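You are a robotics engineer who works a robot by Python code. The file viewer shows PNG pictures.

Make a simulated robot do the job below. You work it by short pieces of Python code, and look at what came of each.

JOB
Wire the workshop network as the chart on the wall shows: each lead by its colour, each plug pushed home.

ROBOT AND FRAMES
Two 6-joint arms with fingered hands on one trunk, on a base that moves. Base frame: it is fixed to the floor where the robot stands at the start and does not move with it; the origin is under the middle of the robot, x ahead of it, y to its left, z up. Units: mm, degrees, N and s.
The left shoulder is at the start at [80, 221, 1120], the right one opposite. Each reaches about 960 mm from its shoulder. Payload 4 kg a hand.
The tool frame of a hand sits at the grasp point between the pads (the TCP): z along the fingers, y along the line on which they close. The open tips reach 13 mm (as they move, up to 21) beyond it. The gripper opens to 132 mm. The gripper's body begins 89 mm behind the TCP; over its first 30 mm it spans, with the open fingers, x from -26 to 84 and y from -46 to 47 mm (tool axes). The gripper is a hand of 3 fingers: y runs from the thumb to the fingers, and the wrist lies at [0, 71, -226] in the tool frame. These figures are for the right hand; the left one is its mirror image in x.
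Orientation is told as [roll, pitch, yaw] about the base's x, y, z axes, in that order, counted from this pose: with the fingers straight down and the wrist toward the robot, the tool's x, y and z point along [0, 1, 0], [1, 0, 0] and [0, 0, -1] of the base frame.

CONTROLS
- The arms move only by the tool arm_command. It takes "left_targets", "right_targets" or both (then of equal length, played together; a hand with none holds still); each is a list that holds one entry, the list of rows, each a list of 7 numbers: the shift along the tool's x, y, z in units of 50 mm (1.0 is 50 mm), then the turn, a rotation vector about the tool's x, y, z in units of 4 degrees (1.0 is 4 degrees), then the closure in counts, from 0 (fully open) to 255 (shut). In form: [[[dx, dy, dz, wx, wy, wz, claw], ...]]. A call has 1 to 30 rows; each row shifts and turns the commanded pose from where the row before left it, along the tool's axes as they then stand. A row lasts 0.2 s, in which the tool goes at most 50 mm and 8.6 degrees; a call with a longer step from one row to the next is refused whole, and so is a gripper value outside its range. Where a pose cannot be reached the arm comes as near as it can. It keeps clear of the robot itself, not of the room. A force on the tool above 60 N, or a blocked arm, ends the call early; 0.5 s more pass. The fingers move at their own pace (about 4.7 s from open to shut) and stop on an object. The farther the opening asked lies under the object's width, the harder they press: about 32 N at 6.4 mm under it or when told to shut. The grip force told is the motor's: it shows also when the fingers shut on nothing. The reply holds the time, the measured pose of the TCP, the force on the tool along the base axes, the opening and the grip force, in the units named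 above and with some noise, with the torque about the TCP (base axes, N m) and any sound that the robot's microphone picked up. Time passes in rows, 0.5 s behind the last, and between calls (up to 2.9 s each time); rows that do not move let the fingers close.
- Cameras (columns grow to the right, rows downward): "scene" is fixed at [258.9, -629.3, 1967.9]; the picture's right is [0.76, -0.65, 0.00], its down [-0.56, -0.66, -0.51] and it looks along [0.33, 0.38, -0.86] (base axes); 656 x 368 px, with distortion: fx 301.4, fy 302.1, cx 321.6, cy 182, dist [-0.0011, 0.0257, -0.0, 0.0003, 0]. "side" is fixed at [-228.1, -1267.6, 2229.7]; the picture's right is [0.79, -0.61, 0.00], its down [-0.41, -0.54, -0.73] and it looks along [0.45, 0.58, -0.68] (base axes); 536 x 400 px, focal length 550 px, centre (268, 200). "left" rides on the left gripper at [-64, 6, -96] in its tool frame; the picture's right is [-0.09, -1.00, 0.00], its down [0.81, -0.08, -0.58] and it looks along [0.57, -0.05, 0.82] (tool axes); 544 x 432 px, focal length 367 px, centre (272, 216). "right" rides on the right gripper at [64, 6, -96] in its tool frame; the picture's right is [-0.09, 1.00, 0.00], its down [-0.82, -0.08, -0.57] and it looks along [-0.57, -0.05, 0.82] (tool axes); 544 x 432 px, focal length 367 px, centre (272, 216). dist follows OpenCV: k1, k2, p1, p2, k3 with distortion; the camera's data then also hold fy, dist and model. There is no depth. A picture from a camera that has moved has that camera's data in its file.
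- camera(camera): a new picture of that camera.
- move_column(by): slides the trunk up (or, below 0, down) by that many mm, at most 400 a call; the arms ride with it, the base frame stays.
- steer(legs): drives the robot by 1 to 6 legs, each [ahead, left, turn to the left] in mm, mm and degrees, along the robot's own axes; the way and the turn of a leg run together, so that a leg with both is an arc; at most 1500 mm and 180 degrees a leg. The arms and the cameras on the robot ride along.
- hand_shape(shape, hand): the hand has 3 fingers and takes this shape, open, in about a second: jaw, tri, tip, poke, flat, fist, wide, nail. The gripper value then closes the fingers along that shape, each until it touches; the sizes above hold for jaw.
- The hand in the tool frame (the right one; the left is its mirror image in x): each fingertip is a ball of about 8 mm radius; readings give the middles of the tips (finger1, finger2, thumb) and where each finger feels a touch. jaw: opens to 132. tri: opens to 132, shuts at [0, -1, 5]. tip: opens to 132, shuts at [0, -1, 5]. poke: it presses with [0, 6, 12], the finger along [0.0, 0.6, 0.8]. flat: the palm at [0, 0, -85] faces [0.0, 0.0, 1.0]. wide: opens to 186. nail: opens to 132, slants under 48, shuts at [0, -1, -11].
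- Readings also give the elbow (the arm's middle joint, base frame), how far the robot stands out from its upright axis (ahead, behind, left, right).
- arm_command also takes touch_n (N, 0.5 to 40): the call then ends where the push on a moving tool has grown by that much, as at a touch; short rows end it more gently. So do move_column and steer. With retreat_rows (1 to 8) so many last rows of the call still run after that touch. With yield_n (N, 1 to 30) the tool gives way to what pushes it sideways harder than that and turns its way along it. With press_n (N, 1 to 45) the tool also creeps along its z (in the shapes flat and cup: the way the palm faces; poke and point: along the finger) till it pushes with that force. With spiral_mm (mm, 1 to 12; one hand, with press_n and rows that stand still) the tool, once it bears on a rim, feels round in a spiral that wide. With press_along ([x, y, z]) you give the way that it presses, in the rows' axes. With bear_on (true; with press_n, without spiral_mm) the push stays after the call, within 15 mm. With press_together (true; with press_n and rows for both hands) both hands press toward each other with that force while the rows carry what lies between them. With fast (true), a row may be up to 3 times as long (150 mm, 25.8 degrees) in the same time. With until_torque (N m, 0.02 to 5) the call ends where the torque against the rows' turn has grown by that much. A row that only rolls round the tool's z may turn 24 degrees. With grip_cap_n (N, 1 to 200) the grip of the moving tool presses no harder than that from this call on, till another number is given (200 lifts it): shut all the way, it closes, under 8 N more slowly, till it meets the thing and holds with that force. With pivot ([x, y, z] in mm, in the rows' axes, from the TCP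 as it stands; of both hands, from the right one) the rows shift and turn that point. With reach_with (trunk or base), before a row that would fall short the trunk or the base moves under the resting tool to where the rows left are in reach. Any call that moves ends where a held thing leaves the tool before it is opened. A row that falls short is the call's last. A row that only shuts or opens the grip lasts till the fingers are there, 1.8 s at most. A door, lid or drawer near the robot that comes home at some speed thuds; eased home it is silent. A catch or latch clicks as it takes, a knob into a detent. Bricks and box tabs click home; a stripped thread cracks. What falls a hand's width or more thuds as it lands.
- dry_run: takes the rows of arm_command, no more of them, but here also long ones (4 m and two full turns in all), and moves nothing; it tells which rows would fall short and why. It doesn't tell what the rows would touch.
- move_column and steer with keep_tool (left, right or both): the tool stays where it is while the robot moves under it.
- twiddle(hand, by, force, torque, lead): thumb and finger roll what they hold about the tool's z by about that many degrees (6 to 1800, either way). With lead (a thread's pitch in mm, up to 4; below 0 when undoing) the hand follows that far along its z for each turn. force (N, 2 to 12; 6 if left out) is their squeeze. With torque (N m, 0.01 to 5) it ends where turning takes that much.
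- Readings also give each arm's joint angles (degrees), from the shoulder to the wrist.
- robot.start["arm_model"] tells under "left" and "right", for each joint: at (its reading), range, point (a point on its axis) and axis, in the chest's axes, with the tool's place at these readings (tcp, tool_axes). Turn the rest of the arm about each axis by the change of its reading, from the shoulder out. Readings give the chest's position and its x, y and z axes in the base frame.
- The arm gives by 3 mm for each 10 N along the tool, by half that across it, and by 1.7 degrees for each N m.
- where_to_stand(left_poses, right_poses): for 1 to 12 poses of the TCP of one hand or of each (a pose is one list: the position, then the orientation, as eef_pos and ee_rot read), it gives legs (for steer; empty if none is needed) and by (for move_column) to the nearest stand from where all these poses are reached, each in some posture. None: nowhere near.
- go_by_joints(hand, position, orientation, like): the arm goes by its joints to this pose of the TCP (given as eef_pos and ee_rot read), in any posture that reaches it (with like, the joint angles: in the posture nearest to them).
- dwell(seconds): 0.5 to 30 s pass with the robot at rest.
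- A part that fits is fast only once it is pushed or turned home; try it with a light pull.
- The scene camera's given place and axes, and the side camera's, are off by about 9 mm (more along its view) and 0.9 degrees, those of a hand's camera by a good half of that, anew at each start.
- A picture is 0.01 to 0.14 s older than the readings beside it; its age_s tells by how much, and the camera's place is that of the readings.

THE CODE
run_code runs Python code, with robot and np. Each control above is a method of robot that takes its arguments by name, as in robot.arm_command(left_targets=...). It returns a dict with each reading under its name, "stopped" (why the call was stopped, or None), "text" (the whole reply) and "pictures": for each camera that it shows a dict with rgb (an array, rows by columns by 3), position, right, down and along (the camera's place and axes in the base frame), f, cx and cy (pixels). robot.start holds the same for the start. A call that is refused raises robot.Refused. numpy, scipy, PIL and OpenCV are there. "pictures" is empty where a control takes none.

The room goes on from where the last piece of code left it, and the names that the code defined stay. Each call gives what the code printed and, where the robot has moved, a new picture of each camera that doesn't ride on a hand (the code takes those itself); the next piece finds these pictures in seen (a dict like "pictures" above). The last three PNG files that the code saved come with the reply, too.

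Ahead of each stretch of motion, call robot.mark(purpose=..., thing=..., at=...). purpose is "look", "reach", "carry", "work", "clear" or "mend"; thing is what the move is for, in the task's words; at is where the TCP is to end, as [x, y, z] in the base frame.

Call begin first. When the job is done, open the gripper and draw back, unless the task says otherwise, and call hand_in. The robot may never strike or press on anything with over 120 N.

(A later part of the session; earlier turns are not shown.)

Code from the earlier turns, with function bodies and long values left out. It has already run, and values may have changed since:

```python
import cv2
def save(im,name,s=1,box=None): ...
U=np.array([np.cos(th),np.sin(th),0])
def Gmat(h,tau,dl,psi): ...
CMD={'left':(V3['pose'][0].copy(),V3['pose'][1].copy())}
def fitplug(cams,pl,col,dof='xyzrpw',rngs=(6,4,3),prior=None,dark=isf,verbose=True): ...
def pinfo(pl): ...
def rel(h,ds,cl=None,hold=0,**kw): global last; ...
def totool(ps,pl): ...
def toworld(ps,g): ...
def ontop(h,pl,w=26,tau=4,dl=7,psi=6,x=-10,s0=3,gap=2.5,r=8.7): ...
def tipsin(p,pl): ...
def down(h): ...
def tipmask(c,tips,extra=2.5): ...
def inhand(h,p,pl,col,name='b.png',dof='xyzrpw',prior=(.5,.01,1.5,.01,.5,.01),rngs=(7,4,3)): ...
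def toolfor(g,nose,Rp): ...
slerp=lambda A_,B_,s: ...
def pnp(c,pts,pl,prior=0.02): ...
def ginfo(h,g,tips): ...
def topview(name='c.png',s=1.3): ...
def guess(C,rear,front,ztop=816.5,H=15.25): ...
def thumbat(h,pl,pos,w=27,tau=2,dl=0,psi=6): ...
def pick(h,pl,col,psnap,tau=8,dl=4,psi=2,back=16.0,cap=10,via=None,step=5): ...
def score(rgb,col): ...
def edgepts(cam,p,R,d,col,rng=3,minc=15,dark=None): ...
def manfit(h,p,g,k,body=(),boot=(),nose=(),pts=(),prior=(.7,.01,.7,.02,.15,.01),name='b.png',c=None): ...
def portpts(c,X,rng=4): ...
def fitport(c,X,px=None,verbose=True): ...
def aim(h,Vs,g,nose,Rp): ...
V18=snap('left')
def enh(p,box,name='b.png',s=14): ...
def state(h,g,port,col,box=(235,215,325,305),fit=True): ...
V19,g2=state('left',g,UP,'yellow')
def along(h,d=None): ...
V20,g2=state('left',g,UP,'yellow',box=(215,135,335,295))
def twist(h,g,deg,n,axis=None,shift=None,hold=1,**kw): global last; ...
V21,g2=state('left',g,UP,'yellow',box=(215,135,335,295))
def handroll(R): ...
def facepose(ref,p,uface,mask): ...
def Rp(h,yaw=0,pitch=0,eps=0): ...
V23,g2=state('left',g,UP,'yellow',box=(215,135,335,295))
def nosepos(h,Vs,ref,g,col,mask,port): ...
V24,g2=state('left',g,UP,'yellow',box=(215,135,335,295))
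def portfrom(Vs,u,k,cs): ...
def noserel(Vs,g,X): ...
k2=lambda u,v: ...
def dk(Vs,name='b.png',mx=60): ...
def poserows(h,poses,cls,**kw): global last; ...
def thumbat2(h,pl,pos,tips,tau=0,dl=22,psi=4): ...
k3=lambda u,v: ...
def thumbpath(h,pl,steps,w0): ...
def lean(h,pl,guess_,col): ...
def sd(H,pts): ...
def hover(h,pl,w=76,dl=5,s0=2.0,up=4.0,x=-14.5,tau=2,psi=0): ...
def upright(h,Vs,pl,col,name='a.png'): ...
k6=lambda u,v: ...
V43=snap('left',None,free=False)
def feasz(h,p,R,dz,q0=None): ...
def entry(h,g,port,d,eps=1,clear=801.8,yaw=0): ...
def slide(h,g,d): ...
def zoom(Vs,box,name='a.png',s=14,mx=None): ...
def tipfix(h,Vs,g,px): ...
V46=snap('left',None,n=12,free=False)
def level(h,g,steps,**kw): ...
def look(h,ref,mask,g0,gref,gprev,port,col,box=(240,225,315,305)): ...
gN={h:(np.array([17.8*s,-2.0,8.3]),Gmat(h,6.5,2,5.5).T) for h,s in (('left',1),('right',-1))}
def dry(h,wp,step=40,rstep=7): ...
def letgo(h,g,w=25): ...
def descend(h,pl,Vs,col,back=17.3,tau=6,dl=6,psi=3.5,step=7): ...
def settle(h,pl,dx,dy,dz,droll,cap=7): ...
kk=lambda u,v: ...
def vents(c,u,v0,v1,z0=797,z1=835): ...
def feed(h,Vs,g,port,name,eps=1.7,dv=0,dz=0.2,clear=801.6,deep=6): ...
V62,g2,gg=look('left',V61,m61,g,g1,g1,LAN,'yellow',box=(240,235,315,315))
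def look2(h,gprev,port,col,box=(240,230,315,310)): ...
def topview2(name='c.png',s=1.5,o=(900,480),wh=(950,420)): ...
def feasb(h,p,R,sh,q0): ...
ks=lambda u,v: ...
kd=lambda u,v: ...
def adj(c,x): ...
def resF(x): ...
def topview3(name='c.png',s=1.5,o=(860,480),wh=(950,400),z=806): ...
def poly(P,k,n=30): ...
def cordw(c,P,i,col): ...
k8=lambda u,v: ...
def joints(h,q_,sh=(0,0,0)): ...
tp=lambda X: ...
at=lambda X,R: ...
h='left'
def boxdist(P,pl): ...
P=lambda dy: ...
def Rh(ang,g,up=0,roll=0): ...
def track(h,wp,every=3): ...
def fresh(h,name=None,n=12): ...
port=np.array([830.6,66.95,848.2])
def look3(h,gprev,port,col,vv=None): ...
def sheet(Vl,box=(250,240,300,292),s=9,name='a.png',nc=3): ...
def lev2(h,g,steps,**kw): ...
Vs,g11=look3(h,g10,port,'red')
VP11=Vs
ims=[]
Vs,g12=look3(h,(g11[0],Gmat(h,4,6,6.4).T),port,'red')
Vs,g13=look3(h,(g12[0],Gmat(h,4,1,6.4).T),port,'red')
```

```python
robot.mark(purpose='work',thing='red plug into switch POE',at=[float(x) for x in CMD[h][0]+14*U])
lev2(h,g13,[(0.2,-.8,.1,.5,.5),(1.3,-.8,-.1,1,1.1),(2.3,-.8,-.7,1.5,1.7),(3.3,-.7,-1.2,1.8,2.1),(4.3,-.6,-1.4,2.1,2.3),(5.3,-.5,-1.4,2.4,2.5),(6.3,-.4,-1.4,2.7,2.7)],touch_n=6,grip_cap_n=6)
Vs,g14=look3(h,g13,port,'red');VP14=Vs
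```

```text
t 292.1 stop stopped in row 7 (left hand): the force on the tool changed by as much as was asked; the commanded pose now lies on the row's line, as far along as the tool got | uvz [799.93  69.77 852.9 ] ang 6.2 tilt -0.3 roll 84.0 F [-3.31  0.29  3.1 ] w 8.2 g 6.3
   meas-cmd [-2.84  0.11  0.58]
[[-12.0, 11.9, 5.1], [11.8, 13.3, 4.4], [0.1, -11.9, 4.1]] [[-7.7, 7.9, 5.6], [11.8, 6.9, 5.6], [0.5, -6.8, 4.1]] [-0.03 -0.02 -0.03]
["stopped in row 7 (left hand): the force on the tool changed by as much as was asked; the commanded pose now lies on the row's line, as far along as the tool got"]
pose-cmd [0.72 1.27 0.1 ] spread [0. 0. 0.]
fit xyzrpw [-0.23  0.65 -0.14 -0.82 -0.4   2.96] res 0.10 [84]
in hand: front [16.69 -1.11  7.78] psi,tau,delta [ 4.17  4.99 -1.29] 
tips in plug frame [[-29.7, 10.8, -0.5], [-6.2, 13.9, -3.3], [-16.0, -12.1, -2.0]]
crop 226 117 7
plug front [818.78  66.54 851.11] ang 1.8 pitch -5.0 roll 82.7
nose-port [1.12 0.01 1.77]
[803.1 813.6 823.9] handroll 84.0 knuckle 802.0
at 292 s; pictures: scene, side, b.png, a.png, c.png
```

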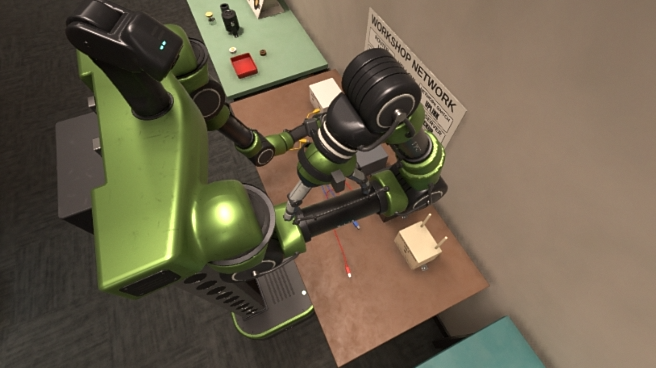

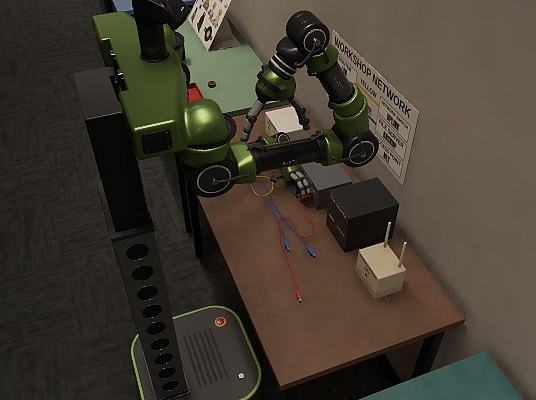

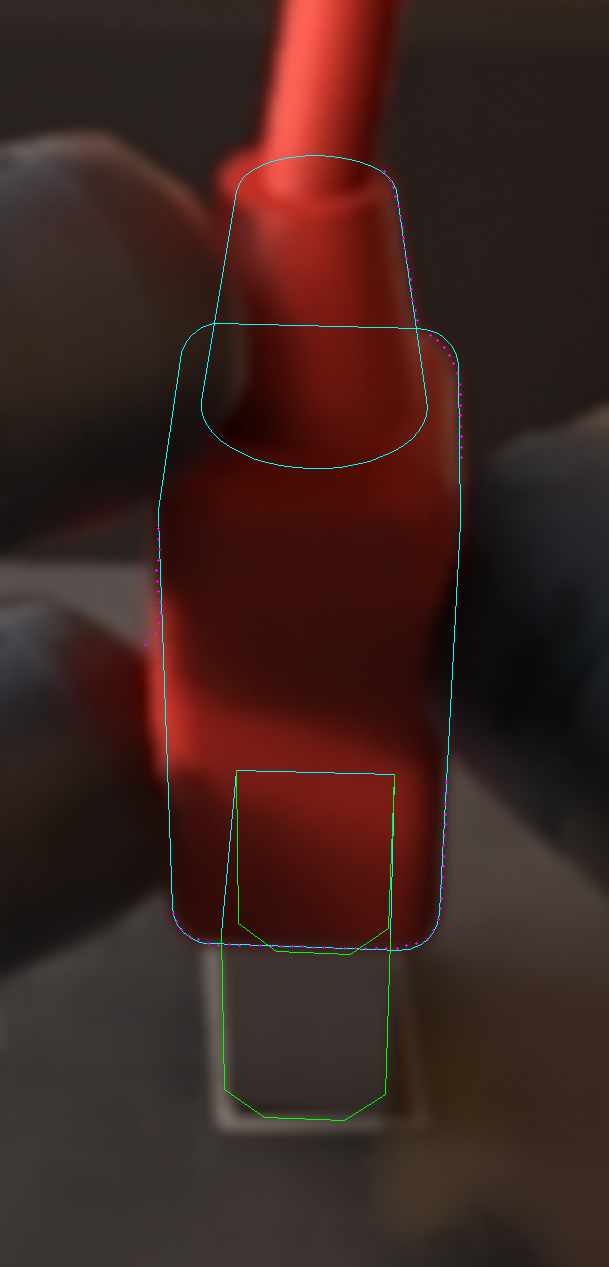

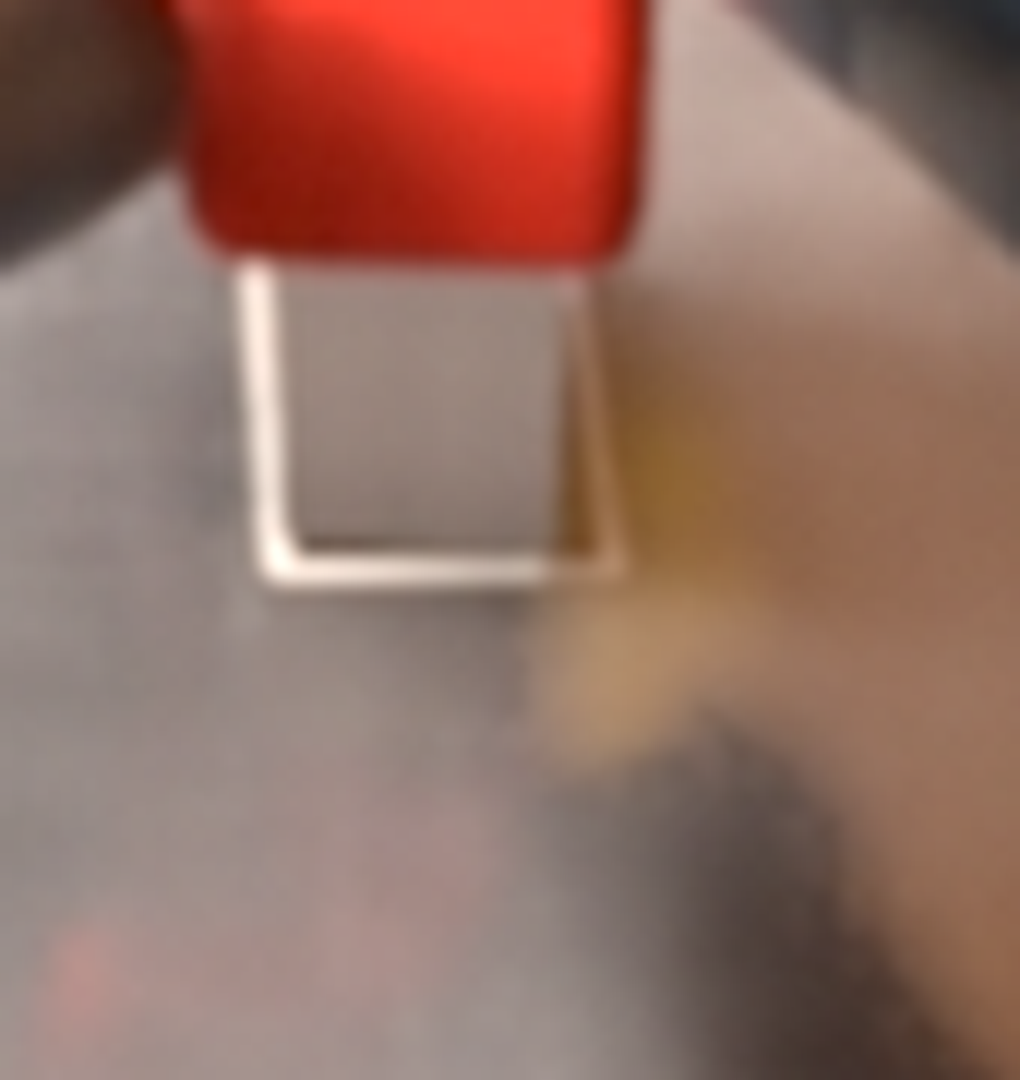

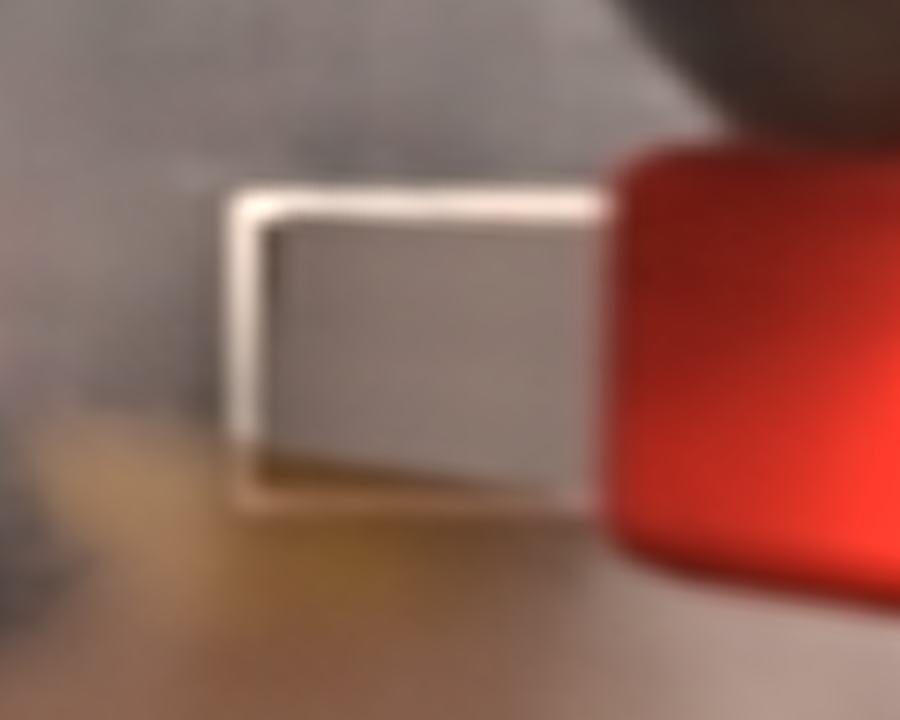

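```python
for nm in ('V16','V17','V18','V19','V20','V21','V23','V44','V55','V57','V60','V73','V74'):
    Vx=globals()[nm];print(nm)
    try:
        col='blue' if nm in('V73','V74') else 'yellow'
        gx=inhand(h,Vx,(np.array([16,-2,8.3]),Gmat(h,6,1,6).T),col,name=None);gx=inhand(h,Vx,gx,col,name=None,rngs=(3,2));pinfo(toworld(Vx['pose'],gx))
    except Exception as e: print(e)
```

```text
V16
fit xyzrpw [-0.4  -0.69  0.3   4.33 -2.66 -0.13] res 0.16 [55]
in hand: front [15.42 -2.68  9.16] psi,tau,delta [ 5.59  9.09 -3.08] 
tips in plug frame [[-29.2, 10.6, -0.7], [-5.0, 12.0, -4.3], [-15.0, -12.5, -3.1]]
fit xyzrpw [ 0.29  0.06  0.12 -1.51 -1.13  0.48] res 0.11 [39]
in hand: front [15.65 -2.56  9.59] psi,tau,delta [ 5.38 10.07 -1.45] 
tips in plug frame [[-29.5, 10.7, -0.2], [-5.3, 12.0, -4.2], [-15.4, -12.4, -3.5]]
plug front [764.62 273.57 809.42] ang 27.0 pitch -1.6 roll -5.2
V17
fit xyzrpw [ 0.73 -1.    1.54  2.04 -3.37 -0.31] res 0.10 [91]
in hand: front [16.35 -3.11 10.67] psi,tau,delta [ 6.09  9.56 -0.69] 
tips in plug frame [[-30.5, 10.9, -1.2], [-6.3, 12.4, -5.1], [-16.2, -13.0, -3.6]]
fit xyzrpw [ 0.   -0.01  0.01 -0.07 -0.01 -0.03] res 0.08 [84]
in hand: front [16.35 -3.12 10.68] psi,tau,delta [ 6.13  9.57 -0.62] 
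tips in plug frame [[-30.5, 10.9, -1.2], [-6.3, 12.5, -5.1], [-16.2, -13.0, -3.6]]
plug front [798.11 265.34 856.48] ang -0.7 pitch -0.5 roll 81.8
V18
fit xyzrpw [ 0.41 -0.96  1.23  1.88 -3.44 -0.3 ] res 0.16 [89]
in hand: front [16.07 -3.05 10.34] psi,tau,delta [ 6.1   9.62 -0.52] 
tips in plug frame [[-30.1, 10.9, -0.9], [-6.0, 12.4, -4.8], [-15.9, -13.0, -3.3]]
fit xyzrpw [-0.04 -0.01 -0.04  0.09 -0.17 -0.03] res 0.10 [83]
in hand: front [16.03 -3.05 10.34] psi,tau,delta [ 6.12  9.8  -0.59] 
tips in plug frame [[-30.1, 10.8, -0.8], [-6.0, 12.4, -4.8], [-15.8, -13.0, -3.3]]
plug front [814.9  264.59 849.14] ang -0.2 pitch 0.2 roll 82.3
V19
fit xyzrpw [ 0.44 -0.95  1.39  1.55 -3.51 -0.37] res 0.17 [89]
in hand: front [16.08 -3.04 10.53] psi,tau,delta [ 6.21  9.65 -0.18] 
tips in plug frame [[-30.2, 10.8, -0.9], [-6.0, 12.4, -4.9], [-15.9, -13.0, -3.6]]
fit xyzrpw [ 0.   -0.01  0.02 -0.06 -0.02 -0.02] res 0.15 [87]
in hand: front [16.07 -3.06 10.55] psi,tau,delta [ 6.25  9.66 -0.12] 
tips in plug frame [[-30.2, 10.8, -0.9], [-6.0, 12.5, -4.9], [-15.9, -13.0, -3.6]]
plug front [817.61 266.63 849.37] ang -0.2 pitch 0.1 roll 82.8
V20
fit xyzrpw [ 0.7  -0.08  1.34  4.8  -0.58 -1.7 ] res 0.18 [78]
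in hand: front [16.48 -2.51  9.82] psi,tau,delta [ 7.16  7.12 -3.73] 
tips in plug frame [[-30.6, 9.4, -2.3], [-6.3, 11.5, -5.1], [-15.6, -12.0, -3.7]]
fit xyzrpw [-0.01 -0.    0.01 -0.12 -0.01 -0.  ] res 0.17 [76]
in hand: front [16.48 -2.52  9.84] psi,tau,delta [ 7.18  7.12 -3.61] 
tips in plug frame [[-30.6, 9.4, -2.3], [-6.3, 11.5, -5.1], [-15.6, -12.0, -3.7]]
plug front [817.46 265.47 849.74] ang 2.1 pitch -0.8 roll 80.5
V21
fit xyzrpw [ 1.39 -0.15  2.98  6.09 -0.95 -4.24] res 0.25 [94]
in hand: front [16.89 -3.2  11.58] psi,tau,delta [ 9.53  7.76 -4.95] 
tips in plug frame [[-32.0, 9.3, -2.6], [-8.2, 14.4, -6.8], [-15.8, -12.4, -5.0]]
fit xyzrpw [ 0.2   0.02  0.16  0.06 -0.26  0.07] res 0.20 [93]
in hand: front [17.06 -3.22 11.83] psi,tau,delta [ 9.46  8.03 -4.97] 
tips in plug frame [[-32.2, 9.3, -2.7], [-8.4, 14.3, -7.0], [-16.0, -12.4, -5.2]]
plug front [819.71 264.84 849.82] ang 1.6 pitch -3.8 roll 81.7
V23
fit xyzrpw [-0.9   0.19  0.07  2.2  -1.4  -2.25] res 0.35 [91]
in hand: front [15.02 -2.22  8.58] psi,tau,delta [ 8.01  7.66 -1.03] 
tips in plug frame [[-28.8, 10.6, 0.5], [-4.7, 13.2, -2.7], [-13.9, -12.3, -2.4]]
fit xyzrpw [-0.11 -0.01 -0.12  0.22 -0.12 -0.12] res 0.22 [81]
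in hand: front [14.92 -2.24  8.47] psi,tau,delta [ 8.1   7.82 -1.23] 
tips in plug frame [[-28.7, 10.5, 0.6], [-4.6, 13.3, -2.6], [-13.8, -12.3, -2.2]]
plug front [815.14 267.41 851.5 ] ang 3.5 pitch -7.7 roll 87.4
V44
fit xyzrpw [ 1.74 -0.38  0.   -1.73  0.05  0.13] res 0.31 [72]
in hand: front [17.69 -2.53  8.48] psi,tau,delta [6.05 5.76 2.72] 
tips in plug frame [[-30.9, 11.5, 0.4], [-7.1, 12.9, -1.7], [-16.6, -13.0, -3.2]]
fit xyzrpw [ 0.36  0.05  0.3  -1.58 -0.46  0.3 ] res 0.18 [60]
in hand: front [18.02 -2.43  8.91] psi,tau,delta [5.91 6.05 4.35] 
tips in plug frame [[-31.2, 11.5, 0.5], [-7.4, 12.8, -1.7], [-17.1, -12.9, -3.9]]
plug front [761.98 249.32 809.48] ang 10.7 pitch -0.6 roll 5.1
V55
fit xyzrpw [ 2.02  0.18 -0.05  0.68 -1.49  0.06] res 0.19 [78]
in hand: front [17.99 -2.01  8.8 ] psi,tau,delta [5.88 7.55 0.47] 
tips in plug frame [[-32.6, 11.5, 0.8], [-7.6, 13.1, -2.3], [-17.9, -13.3, -2.9]]
fit xyzrpw [-0.12  0.21 -0.11 -0.76 -0.1  -1.09] res 0.24 [55]
in hand: front [17.87 -2.04  8.7 ] psi,tau,delta [7.06 7.57 1.25] 
tips in plug frame [[-32.7, 10.9, 1.1], [-7.8, 13.0, -2.0], [-17.5, -13.6, -3.0]]
plug front [660.93 184.09 809.53] ang 72.5 pitch -1.3 roll -2.1
V57
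fit xyzrpw [ 4.44  0.8  -1.6  -2.69  0.31 -6.29] res 0.15 [57]
in hand: front [20.42 -3.1   7.14] psi,tau,delta [12.54  5.27  3.62] 
tips in plug frame [[-33.7, 2.7, -1.0], [-11.4, 12.8, 0.2], [-19.2, -10.7, -2.8]]
fit xyzrpw [-0.12 -0.03 -0.11  0.05  0.03  0.03] res 0.11 [55]
in hand: front [20.31 -3.11  7.02] psi,tau,delta [12.51  5.25  3.56] 
tips in plug frame [[-33.6, 2.7, -0.9], [-11.3, 12.8, 0.3], [-19.1, -10.7, -2.7]]
plug front [810.92 435.86 851.6 ] ang 2.2 pitch -15.5 roll 90.0
V60
fit xyzrpw [ 0.62 -0.12 -2.09 -0.04 -0.06  0.81] res 0.14 [67]
in hand: front [16.83 -2.03  6.3 ] psi,tau,delta [5.19 6.06 1.05] 
tips in plug frame [[-29.1, 11.4, 2.1], [-6.4, 14.4, -0.9], [-16.5, -12.1, -1.1]]
fit xyzrpw [-0.8   0.07 -0.7   0.19  0.16 -0.48] res 0.11 [50]
in hand: front [16.12 -2.02  5.47] psi,tau,delta [5.65 5.92 0.84] 
tips in plug frame [[-28.4, 11.2, 2.7], [-5.7, 14.4, -0.2], [-15.6, -12.2, -0.4]]
plug front [755.95 475.49 810.35] ang 44.0 pitch -0.9 roll 0.9
V73
fit xyzrpw [-4.24 -0.65 -1.14  5.53  1.05  7.09] res 0.21 [113]
in hand: front [11.94 -0.62  6.54] psi,tau,delta [-1.64  5.16 -4.59] 
tips in plug frame [[-23.6, 13.2, 0.7], [0.7, 13.5, -2.2], [-12.7, -12.7, -0.6]]
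fit xyzrpw [-0.08 -0.02 -0.11  0.17 -0.32 -0.03] res 0.17 [108]
in hand: front [11.86 -0.64  6.49] psi,tau,delta [-1.62  5.47 -4.76] 
tips in plug frame [[-23.5, 13.2, 0.8], [0.7, 13.5, -2.2], [-12.6, -12.7, -0.4]]
plug front [ 692.59 -107.45  810.02] ang -80.0 pitch -5.4 roll -0.4
V74
fit xyzrpw [-5.02 -0.58 -1.81  4.97 -0.68  7.45] res 0.16 [100]
in hand: front [11.2  -0.41  6.18] psi,tau,delta [-2.01  6.85 -3.97] 
tips in plug frame [[-22.7, 13.2, 1.8], [1.5, 13.3, -1.7], [-12.1, -12.8, -0.1]]
fit xyzrpw [-0.18 -0.04 -0.19  0.31 -0.34 -0.1 ] res 0.11 [90]
in hand: front [11.04 -0.47  6.04] psi,tau,delta [-1.96  7.18 -4.3 ] 
tips in plug frame [[-22.5, 13.2, 2.0], [1.6, 13.3, -1.7], [-11.9, -12.8, 0.2]]
plug front [ 657.68 -107.16  812.46] ang -99.5 pitch -7.1 roll -0.2
at 292 s; pictures: none, as the robot has not moved
```

```python
gx=inhand(h,V43,(np.array([17,-2,9.]),Gmat(h,6,5,3).T),'yellow',name=None);gx=inhand(h,V43,gx,'yellow',name=None);pinfo(toworld(V43['pose'],gx))
robot.mark(purpose='mend',thing='red plug caught on the rim of POE',at=[float(x) for x in CMD[h][0]-3*U])
lev2(h,g14,[(-2.8,0,1.2,-3,-1.5),(-3.8,-.2,1.6,-6,-5),(-3.8,-.2,1.6,-8.6,-8.6)],grip_cap_n=4)
Vs,g15=look3(h,g13,port,'red');VP15=Vs
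```

```text
fit xyzrpw [ -0.65   1.01  -1.9  -16.88   0.31  -0.1 ] res 0.25 [138]
in hand: front [16.61 -1.17  6.9 ] psi,tau,delta [ 4.66  4.56 21.89] 
tips in plug frame [[-30.2, 17.7, 7.6], [-5.6, 19.4, 7.3], [-15.9, -19.1, -9.2]]
fit xyzrpw [-0.06  0.03 -0.07  0.07 -0.13 -0.06] res 0.21 [137]
in hand: front [16.56 -1.17  6.85] psi,tau,delta [ 4.72  4.7  21.83] 
tips in plug frame [[-30.2, 17.6, 7.7], [-5.6, 19.4, 7.4], [-15.8, -19.2, -9.1]]
plug front [760.45 248.1  811.31] ang 7.9 pitch -0.3 roll 22.5
t 293.3 stop None | uvz [798.3   71.07 858.9 ] ang 7.2 tilt -9.1 roll 80.8 F [-0.59 -0.48 -1.3 ] w 8.2 g 3.2
   meas-cmd [ 1.35  1.06 -0.65]
[[-12.0, 11.9, 5.1], [12.3, 11.9, 5.3], [-0.5, -13.5, 3.9]] [[-7.5, 7.4, 5.9], [10.7, 5.9, 5.0], [1.1, -5.5, 5.4]] [ 0.    0.   -0.02]
[]
pose-cmd [ 1.78  1.88 -2.32] spread [0. 0. 0.]
fit xyzrpw [ 0.21  0.08  0.05  0.34 -0.3   1.01] res 0.16 [90]
in hand: front [16.99 -2.18  7.94] psi,tau,delta [ 6.02  5.   -2.45] 
tips in plug frame [[-30.5, 10.8, -0.9], [-6.4, 13.4, -2.8], [-16.4, -13.3, -2.0]]
crop 227 118 7
plug front [816.5   66.91 850.85] ang 2.4 pitch -15.3 roll 89.3
nose-port [-1.56  0.47 -0.77]
[800.  806.1 811.  815.8 821.5] handroll 91.0 knuckle 799.6
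at 293 s; pictures: scene, side, b.png, a.png, c.png
```

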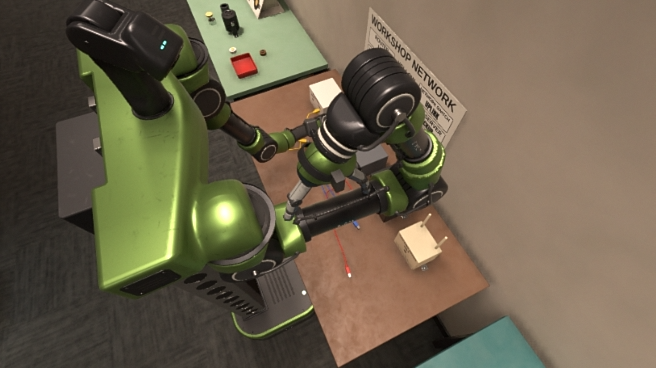

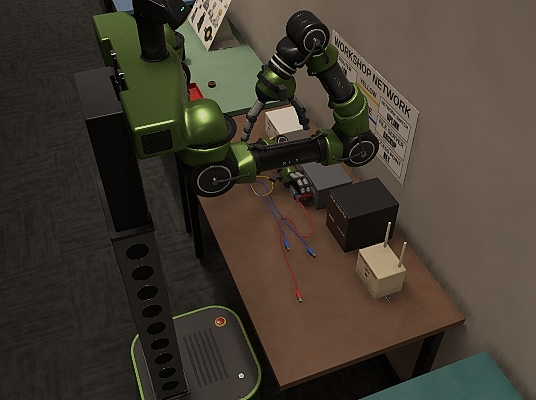

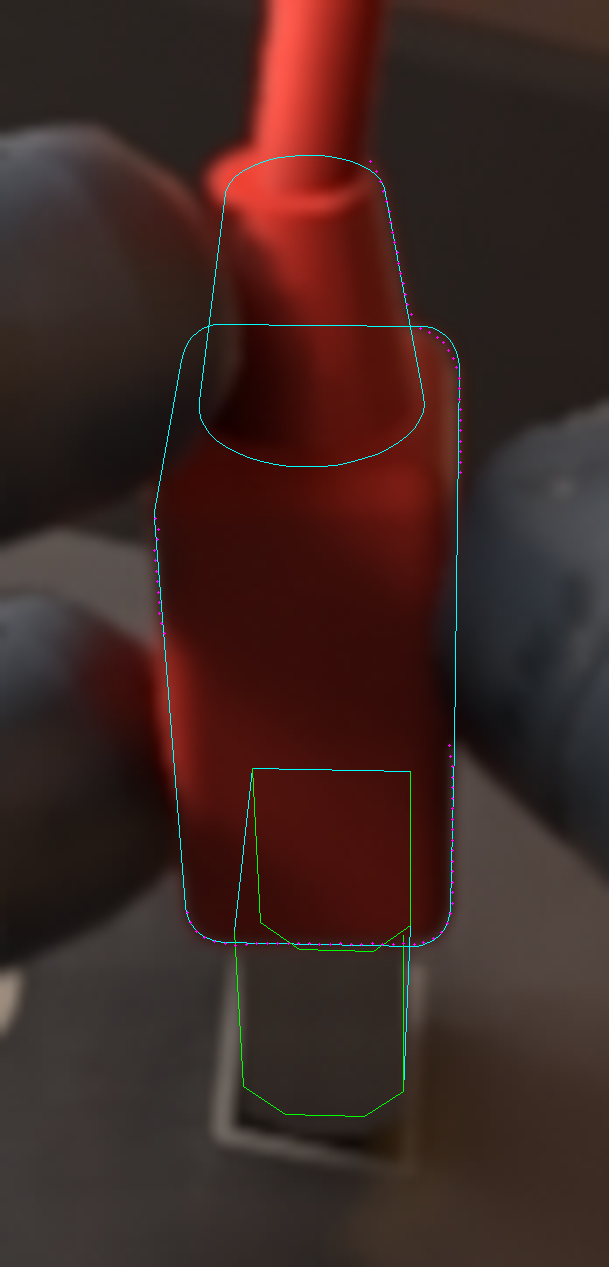

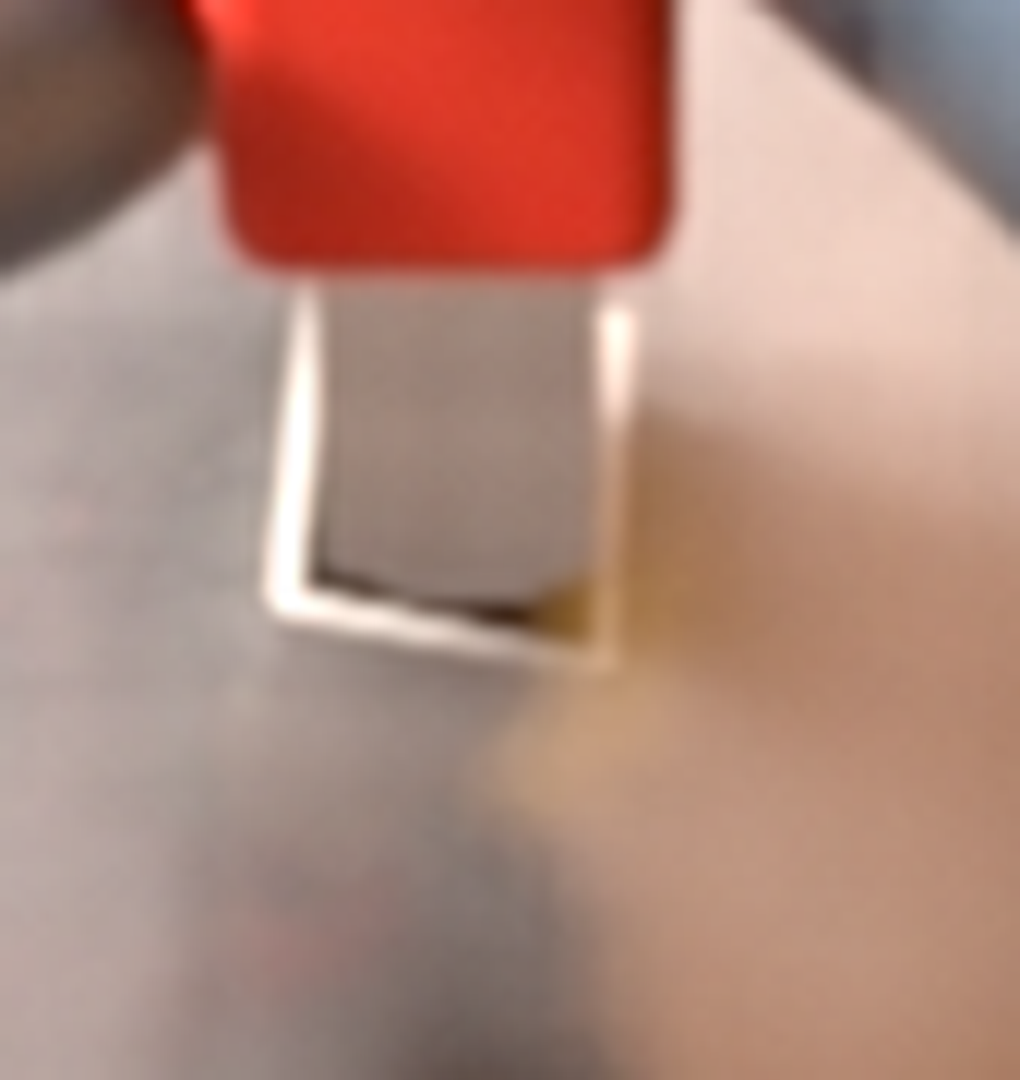

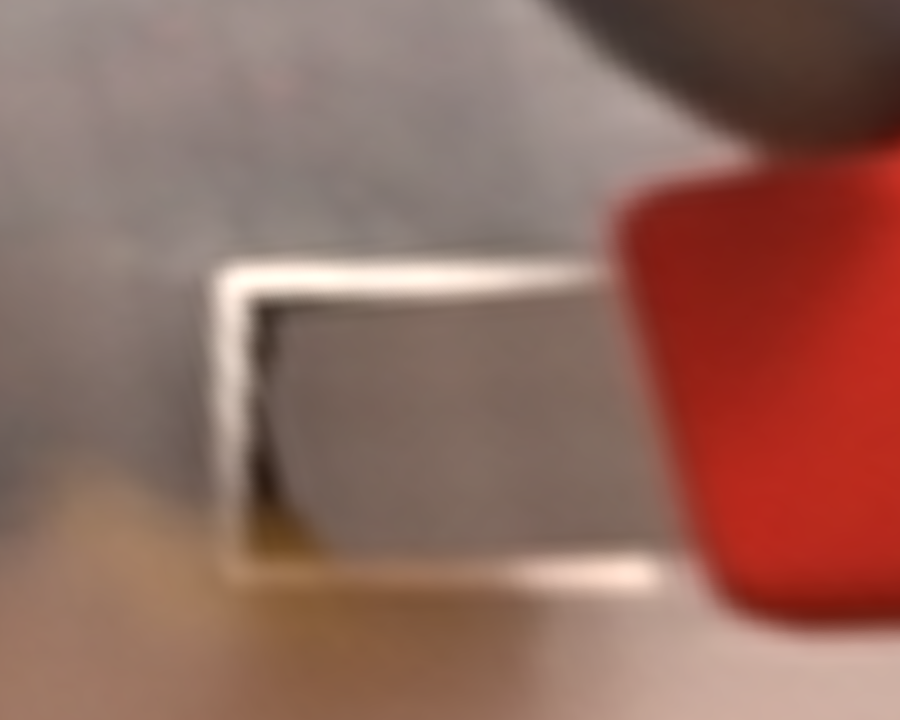

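```python
robot.mark(purpose='work',thing='red plug into switch POE',at=[float(x) for x in CMD[h][0]+14*U])
lev2(h,g15,[(1.2*i,0,0.05,0,0) for i in range(1,6)],touch_n=5,grip_cap_n=5)
Vs,g16=look3(h,g15,port,'red');VP16=Vs
```

```text
t 295.1 stop stopped in row 5 (left hand): the force on the tool changed by as much as was asked; the commanded pose now lies on the row's line, as far along as the tool got | uvz [801.03  71.34 857.4 ] ang 7.1 tilt -9.0 roll 80.9 F [-2.08  0.34 -0.4 ] w 8.2 g 5.0
   meas-cmd [-1.84  1.23 -1.31]
[[-12.0, 11.9, 5.1], [12.8, 12.1, 6.7], [-0.5, -13.5, 3.9]] [[-8.0, 8.0, 5.4], [11.0, 6.3, 5.5], [1.6, -5.4, 3.3]] [-0.02 -0.01  0.02]
["stopped in row 5 (left hand): the force on the tool changed by as much as was asked; the commanded pose now lies on the row's line, as far along as the tool got"]
pose-cmd [ 0.51  0.73 -0.78] spread [0. 0. 0.]
fit xyzrpw [-0.36 -0.02 -0.02  1.21 -0.76  0.86] res 0.21 [89]
in hand: front [16.64 -1.97  8.07] psi,tau,delta [ 5.05  5.87 -3.59] 
tips in plug frame [[-30.0, 11.1, -0.9], [-5.3, 13.5, -1.8], [-16.3, -13.3, -1.7]]
crop 227 117 7
plug front [819.07  66.77 851.36] ang 1.4 pitch -14.5 roll 88.4
nose-port [ 1.05  0.13 -0.1 ]
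[800.7 806.1 811.4] handroll 91.0 knuckle 799.9
at 295 s; pictures: scene, side, b.png, a.png, c.png
```

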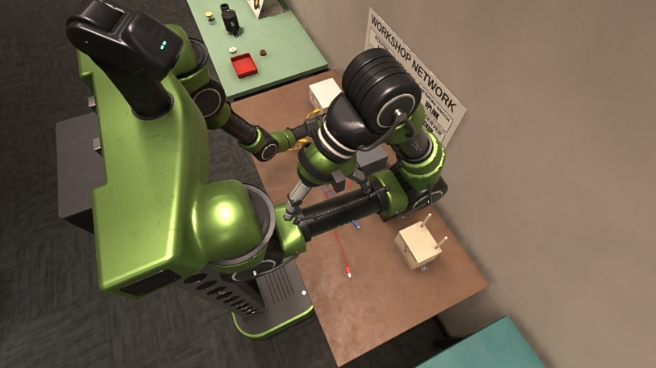

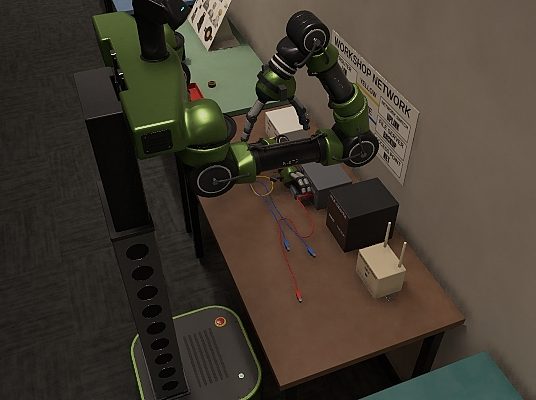

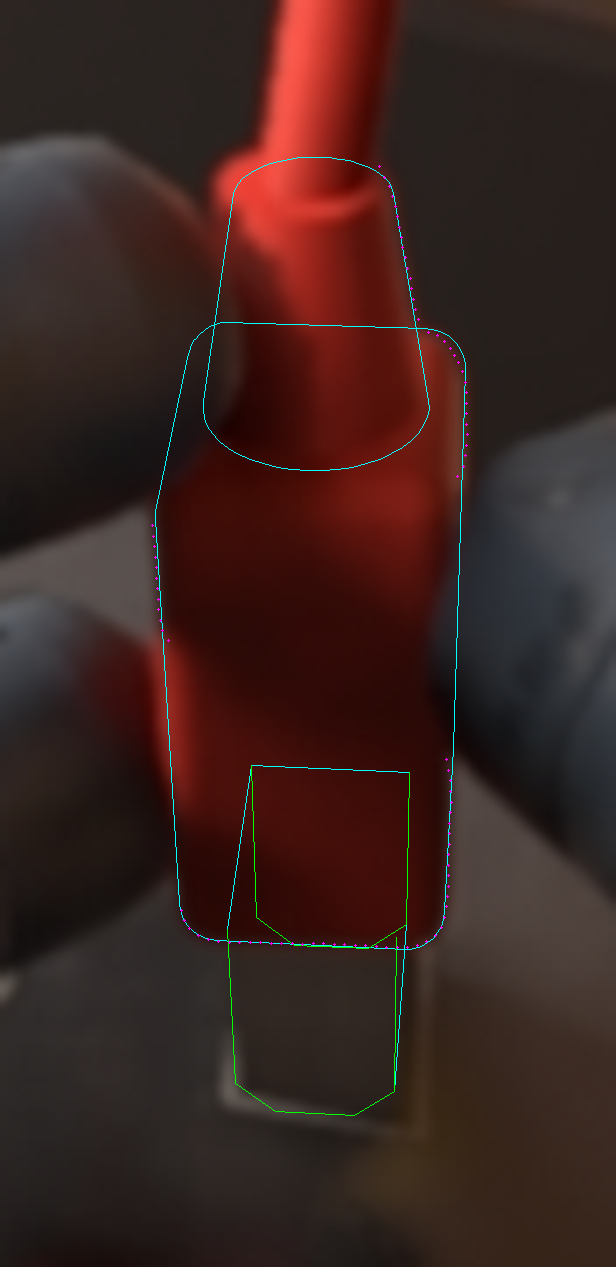

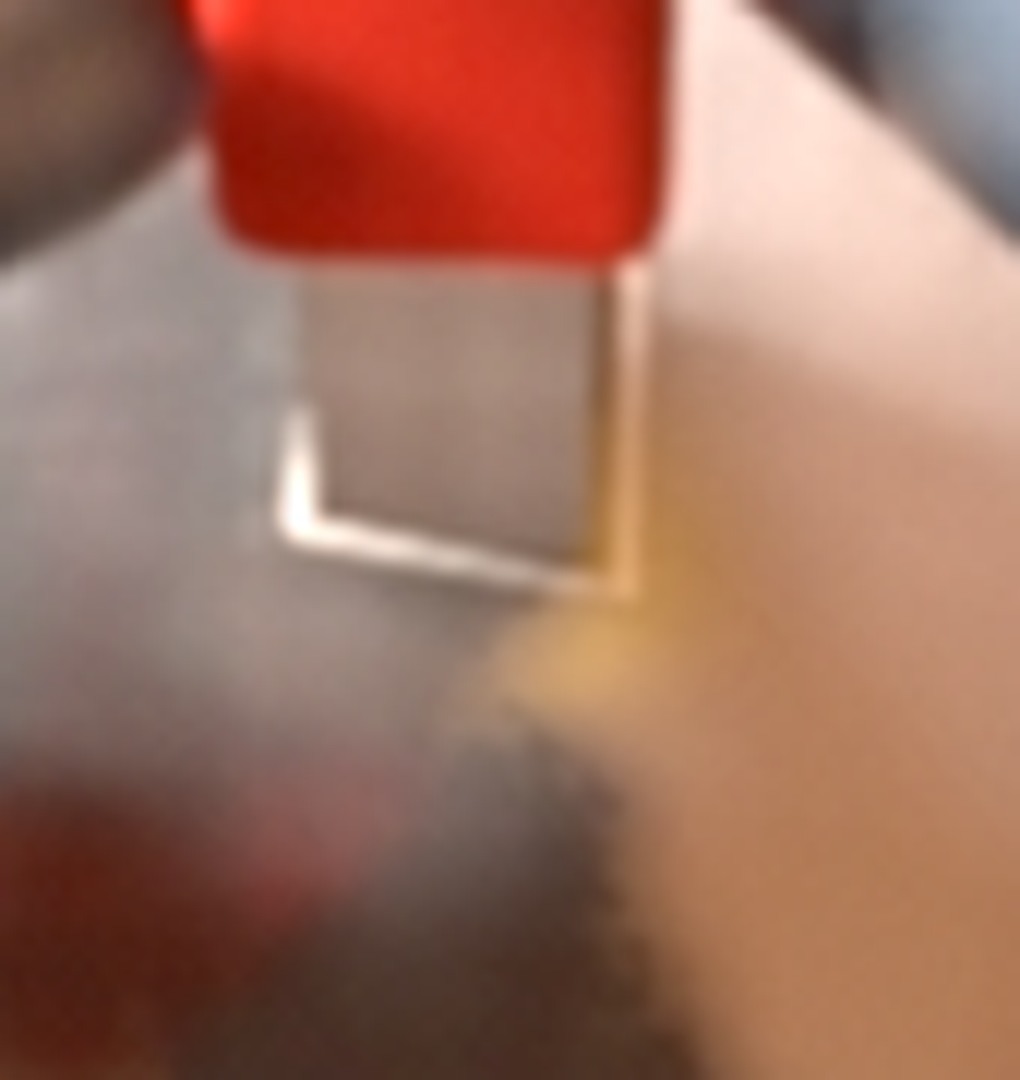

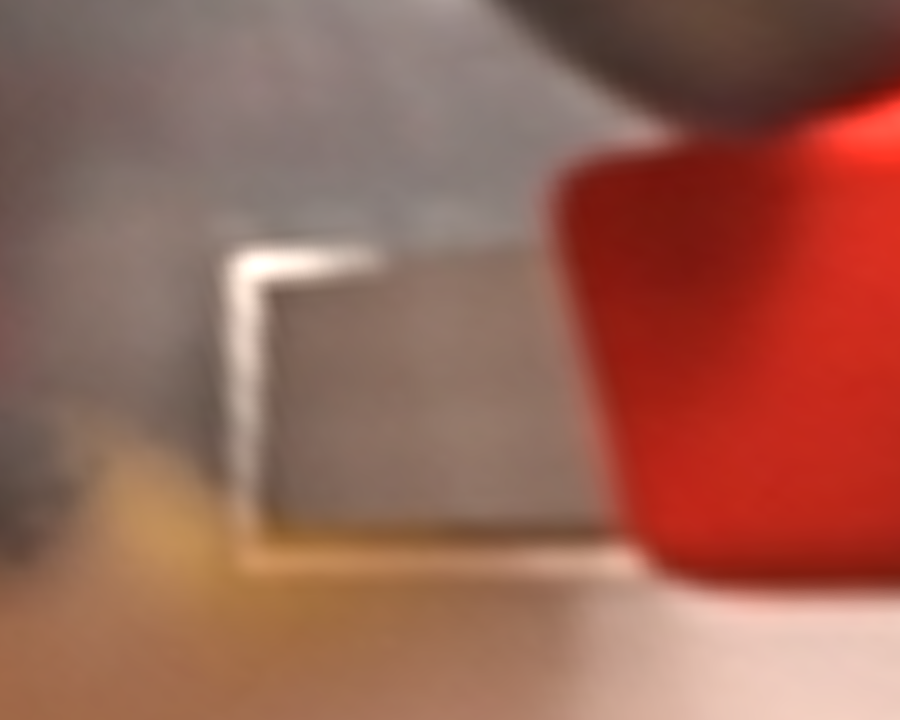

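```python
lev2(h,g16,[(0.7+0.45*i,0,0.04*i,1.0*i,max(0,0.62*i-.6)) for i in range(1,8)],touch_n=6)
Vs,g17=look3(h,g16,port,'red');VP17=Vs
```

```text
t 297.1 stop None | uvz [802.87  69.68 854.1 ] ang 6.5 tilt -1.8 roll 87.5 F [-4.19  0.46  0.9 ] w 8.5 g 5.0
   meas-cmd [-1.14 -1.89  0.58]
[[-12.0, 11.9, 5.1], [11.8, 11.4, 4.8], [-0.5, -13.5, 3.9]] [[-7.7, 8.3, 5.7], [10.4, 6.0, 5.5], [1.1, -5.9, 4.2]] [ 0.   -0.04 -0.01]
[]
pose-cmd [-0.37 -1.4   0.94] spread [0. 0. 0.]
fit xyzrpw [-0.85 -0.01 -0.8  -4.2   0.3  -0.82] res 0.17 [88]
in hand: front [15.86 -2.04  7.12] psi,tau,delta [6.27 5.16 0.58] 
tips in plug frame [[-29.3, 10.8, 0.6], [-5.7, 12.9, -1.8], [-15.3, -13.2, -1.9]]
crop 227 115 7
plug front [820.9   65.44 852.09] ang 1.5 pitch -8.2 roll 89.1
nose-port [ 3.16 -1.17  2.03]
[805.2 808.4 813.6 823.7] handroll 88.3 knuckle 800.3
at 297 s; pictures: scene, side, b.png, a.png, c.png
```

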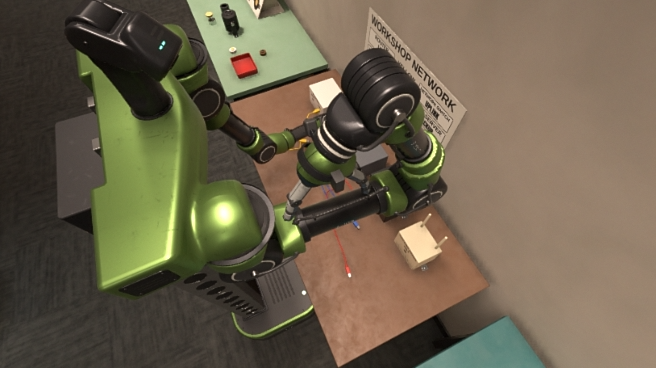

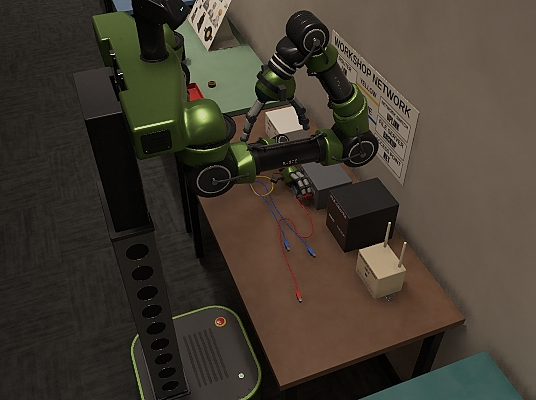

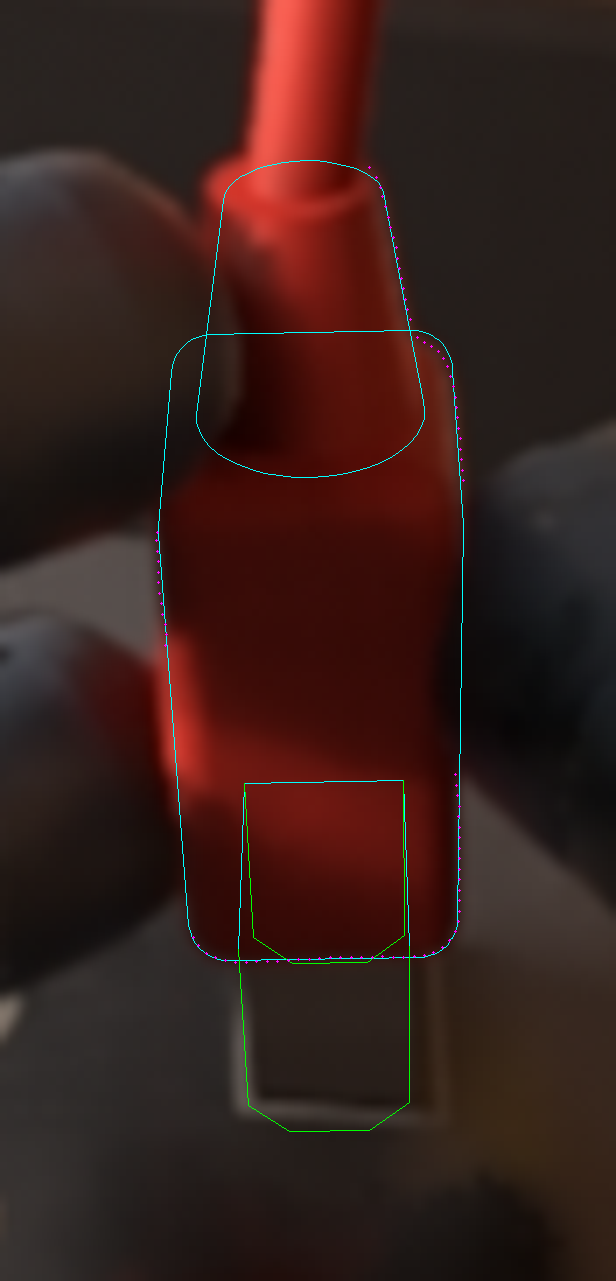

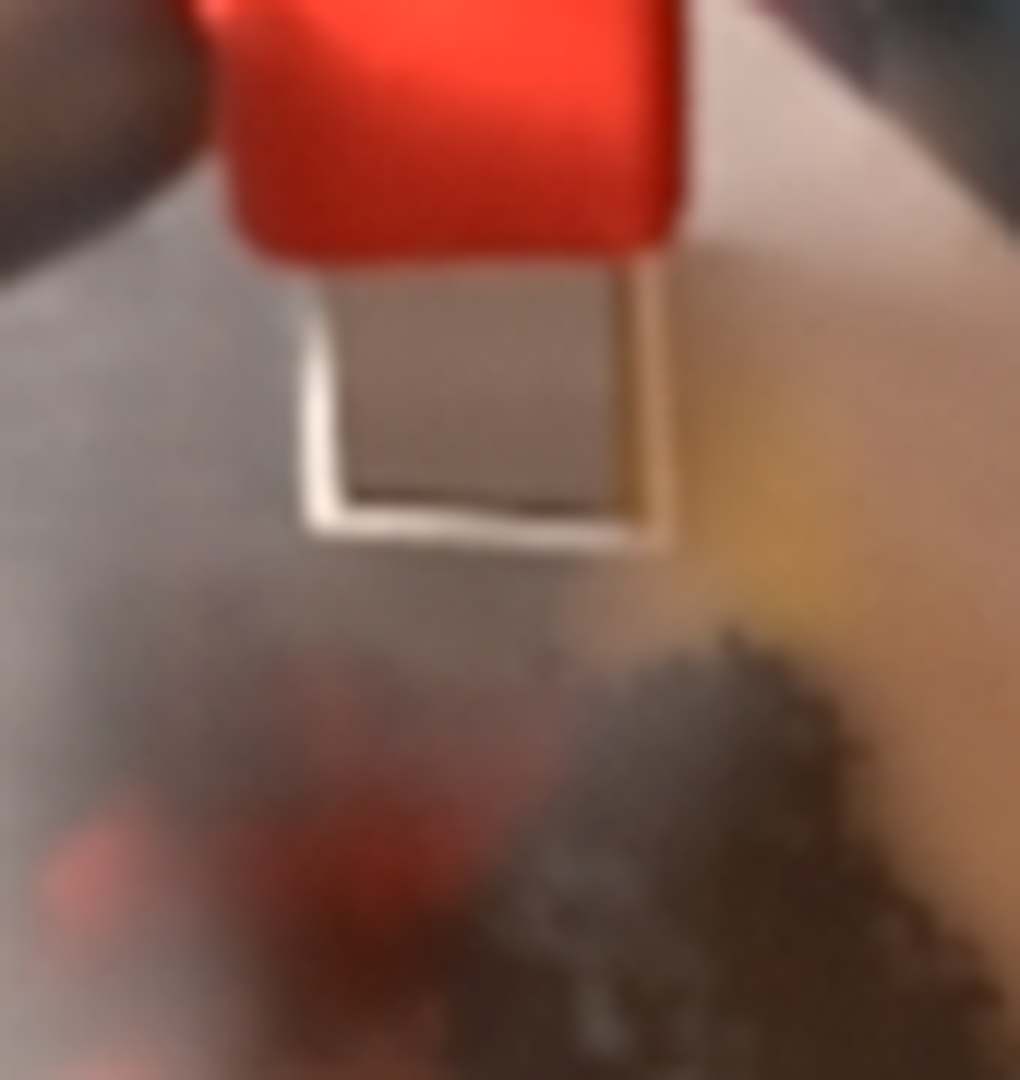

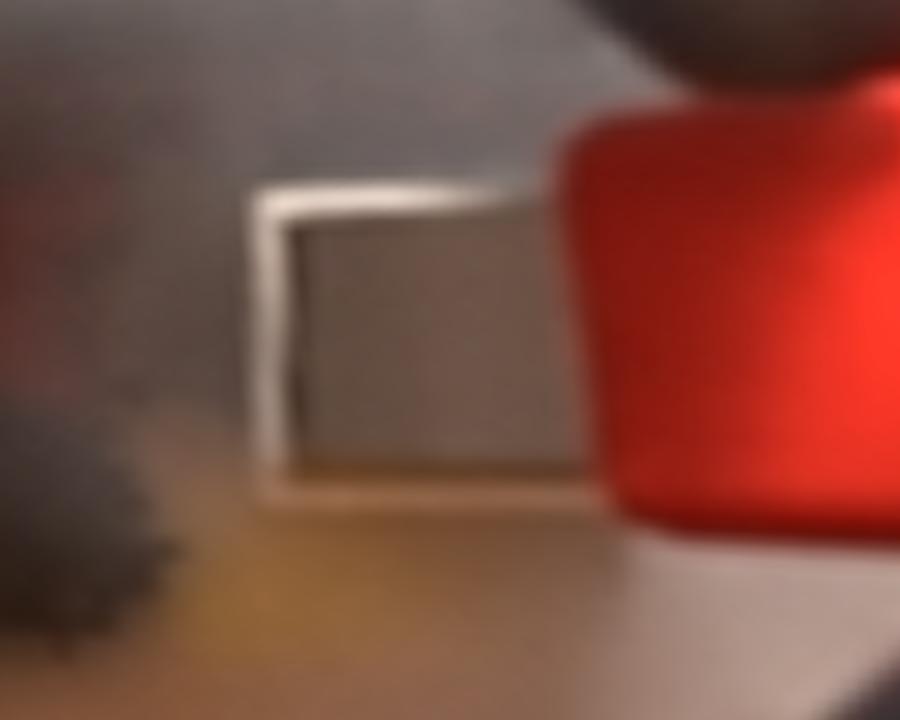

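```python
lev2(h,g17,[(1.0*i,min(.6,.15*i),min(.5,.2*i),0.9*i,0.75*i) for i in range(1,7)],touch_n=9,grip_cap_n=10)
Vs,g18=look3(h,g17,port,'red');VP18=Vs
```

```text
t 298.7 stop None | uvz [806.38  71.21 852.9 ] ang 5.7 tilt 3.5 roll 83.3 F [-10.77  -0.19  -0.6 ] w 8.7 g 10.7
   meas-cmd [-4.3  -1.33  0.5 ]
[[-11.7, 12.4, 3.7], [12.3, 10.7, 4.0], [-0.5, -13.5, 3.9]] [[-8.6, 8.0, 4.8], [10.7, 5.1, 6.2], [0.9, -7.5, 3.1]] [-0.05 -0.03 -0.07]
[]
pose-cmd [-4.46 -1.27  0.34] spread [0. 0. 0.]
fit xyzrpw [-1.14  0.03 -0.7  -3.85 -0.38 -0.8 ] res 0.11 [79]
in hand: front [14.78 -2.06  6.41] psi,tau,delta [7.42 5.08 4.47] 
tips in plug frame [[-28.2, 11.1, 0.8], [-4.2, 12.5, -1.2], [-13.9, -13.1, -2.0]]
crop 227 113 7
plug front [821.53  66.73 850.79] ang 1.0 pitch -4.0 roll 88.5
nose-port [3.89 0.01 1.67]
[802.  805.6 812.9 823.4] handroll 84.3 knuckle 801.2
at 299 s; pictures: scene, side, b.png, a.png, c.png
```

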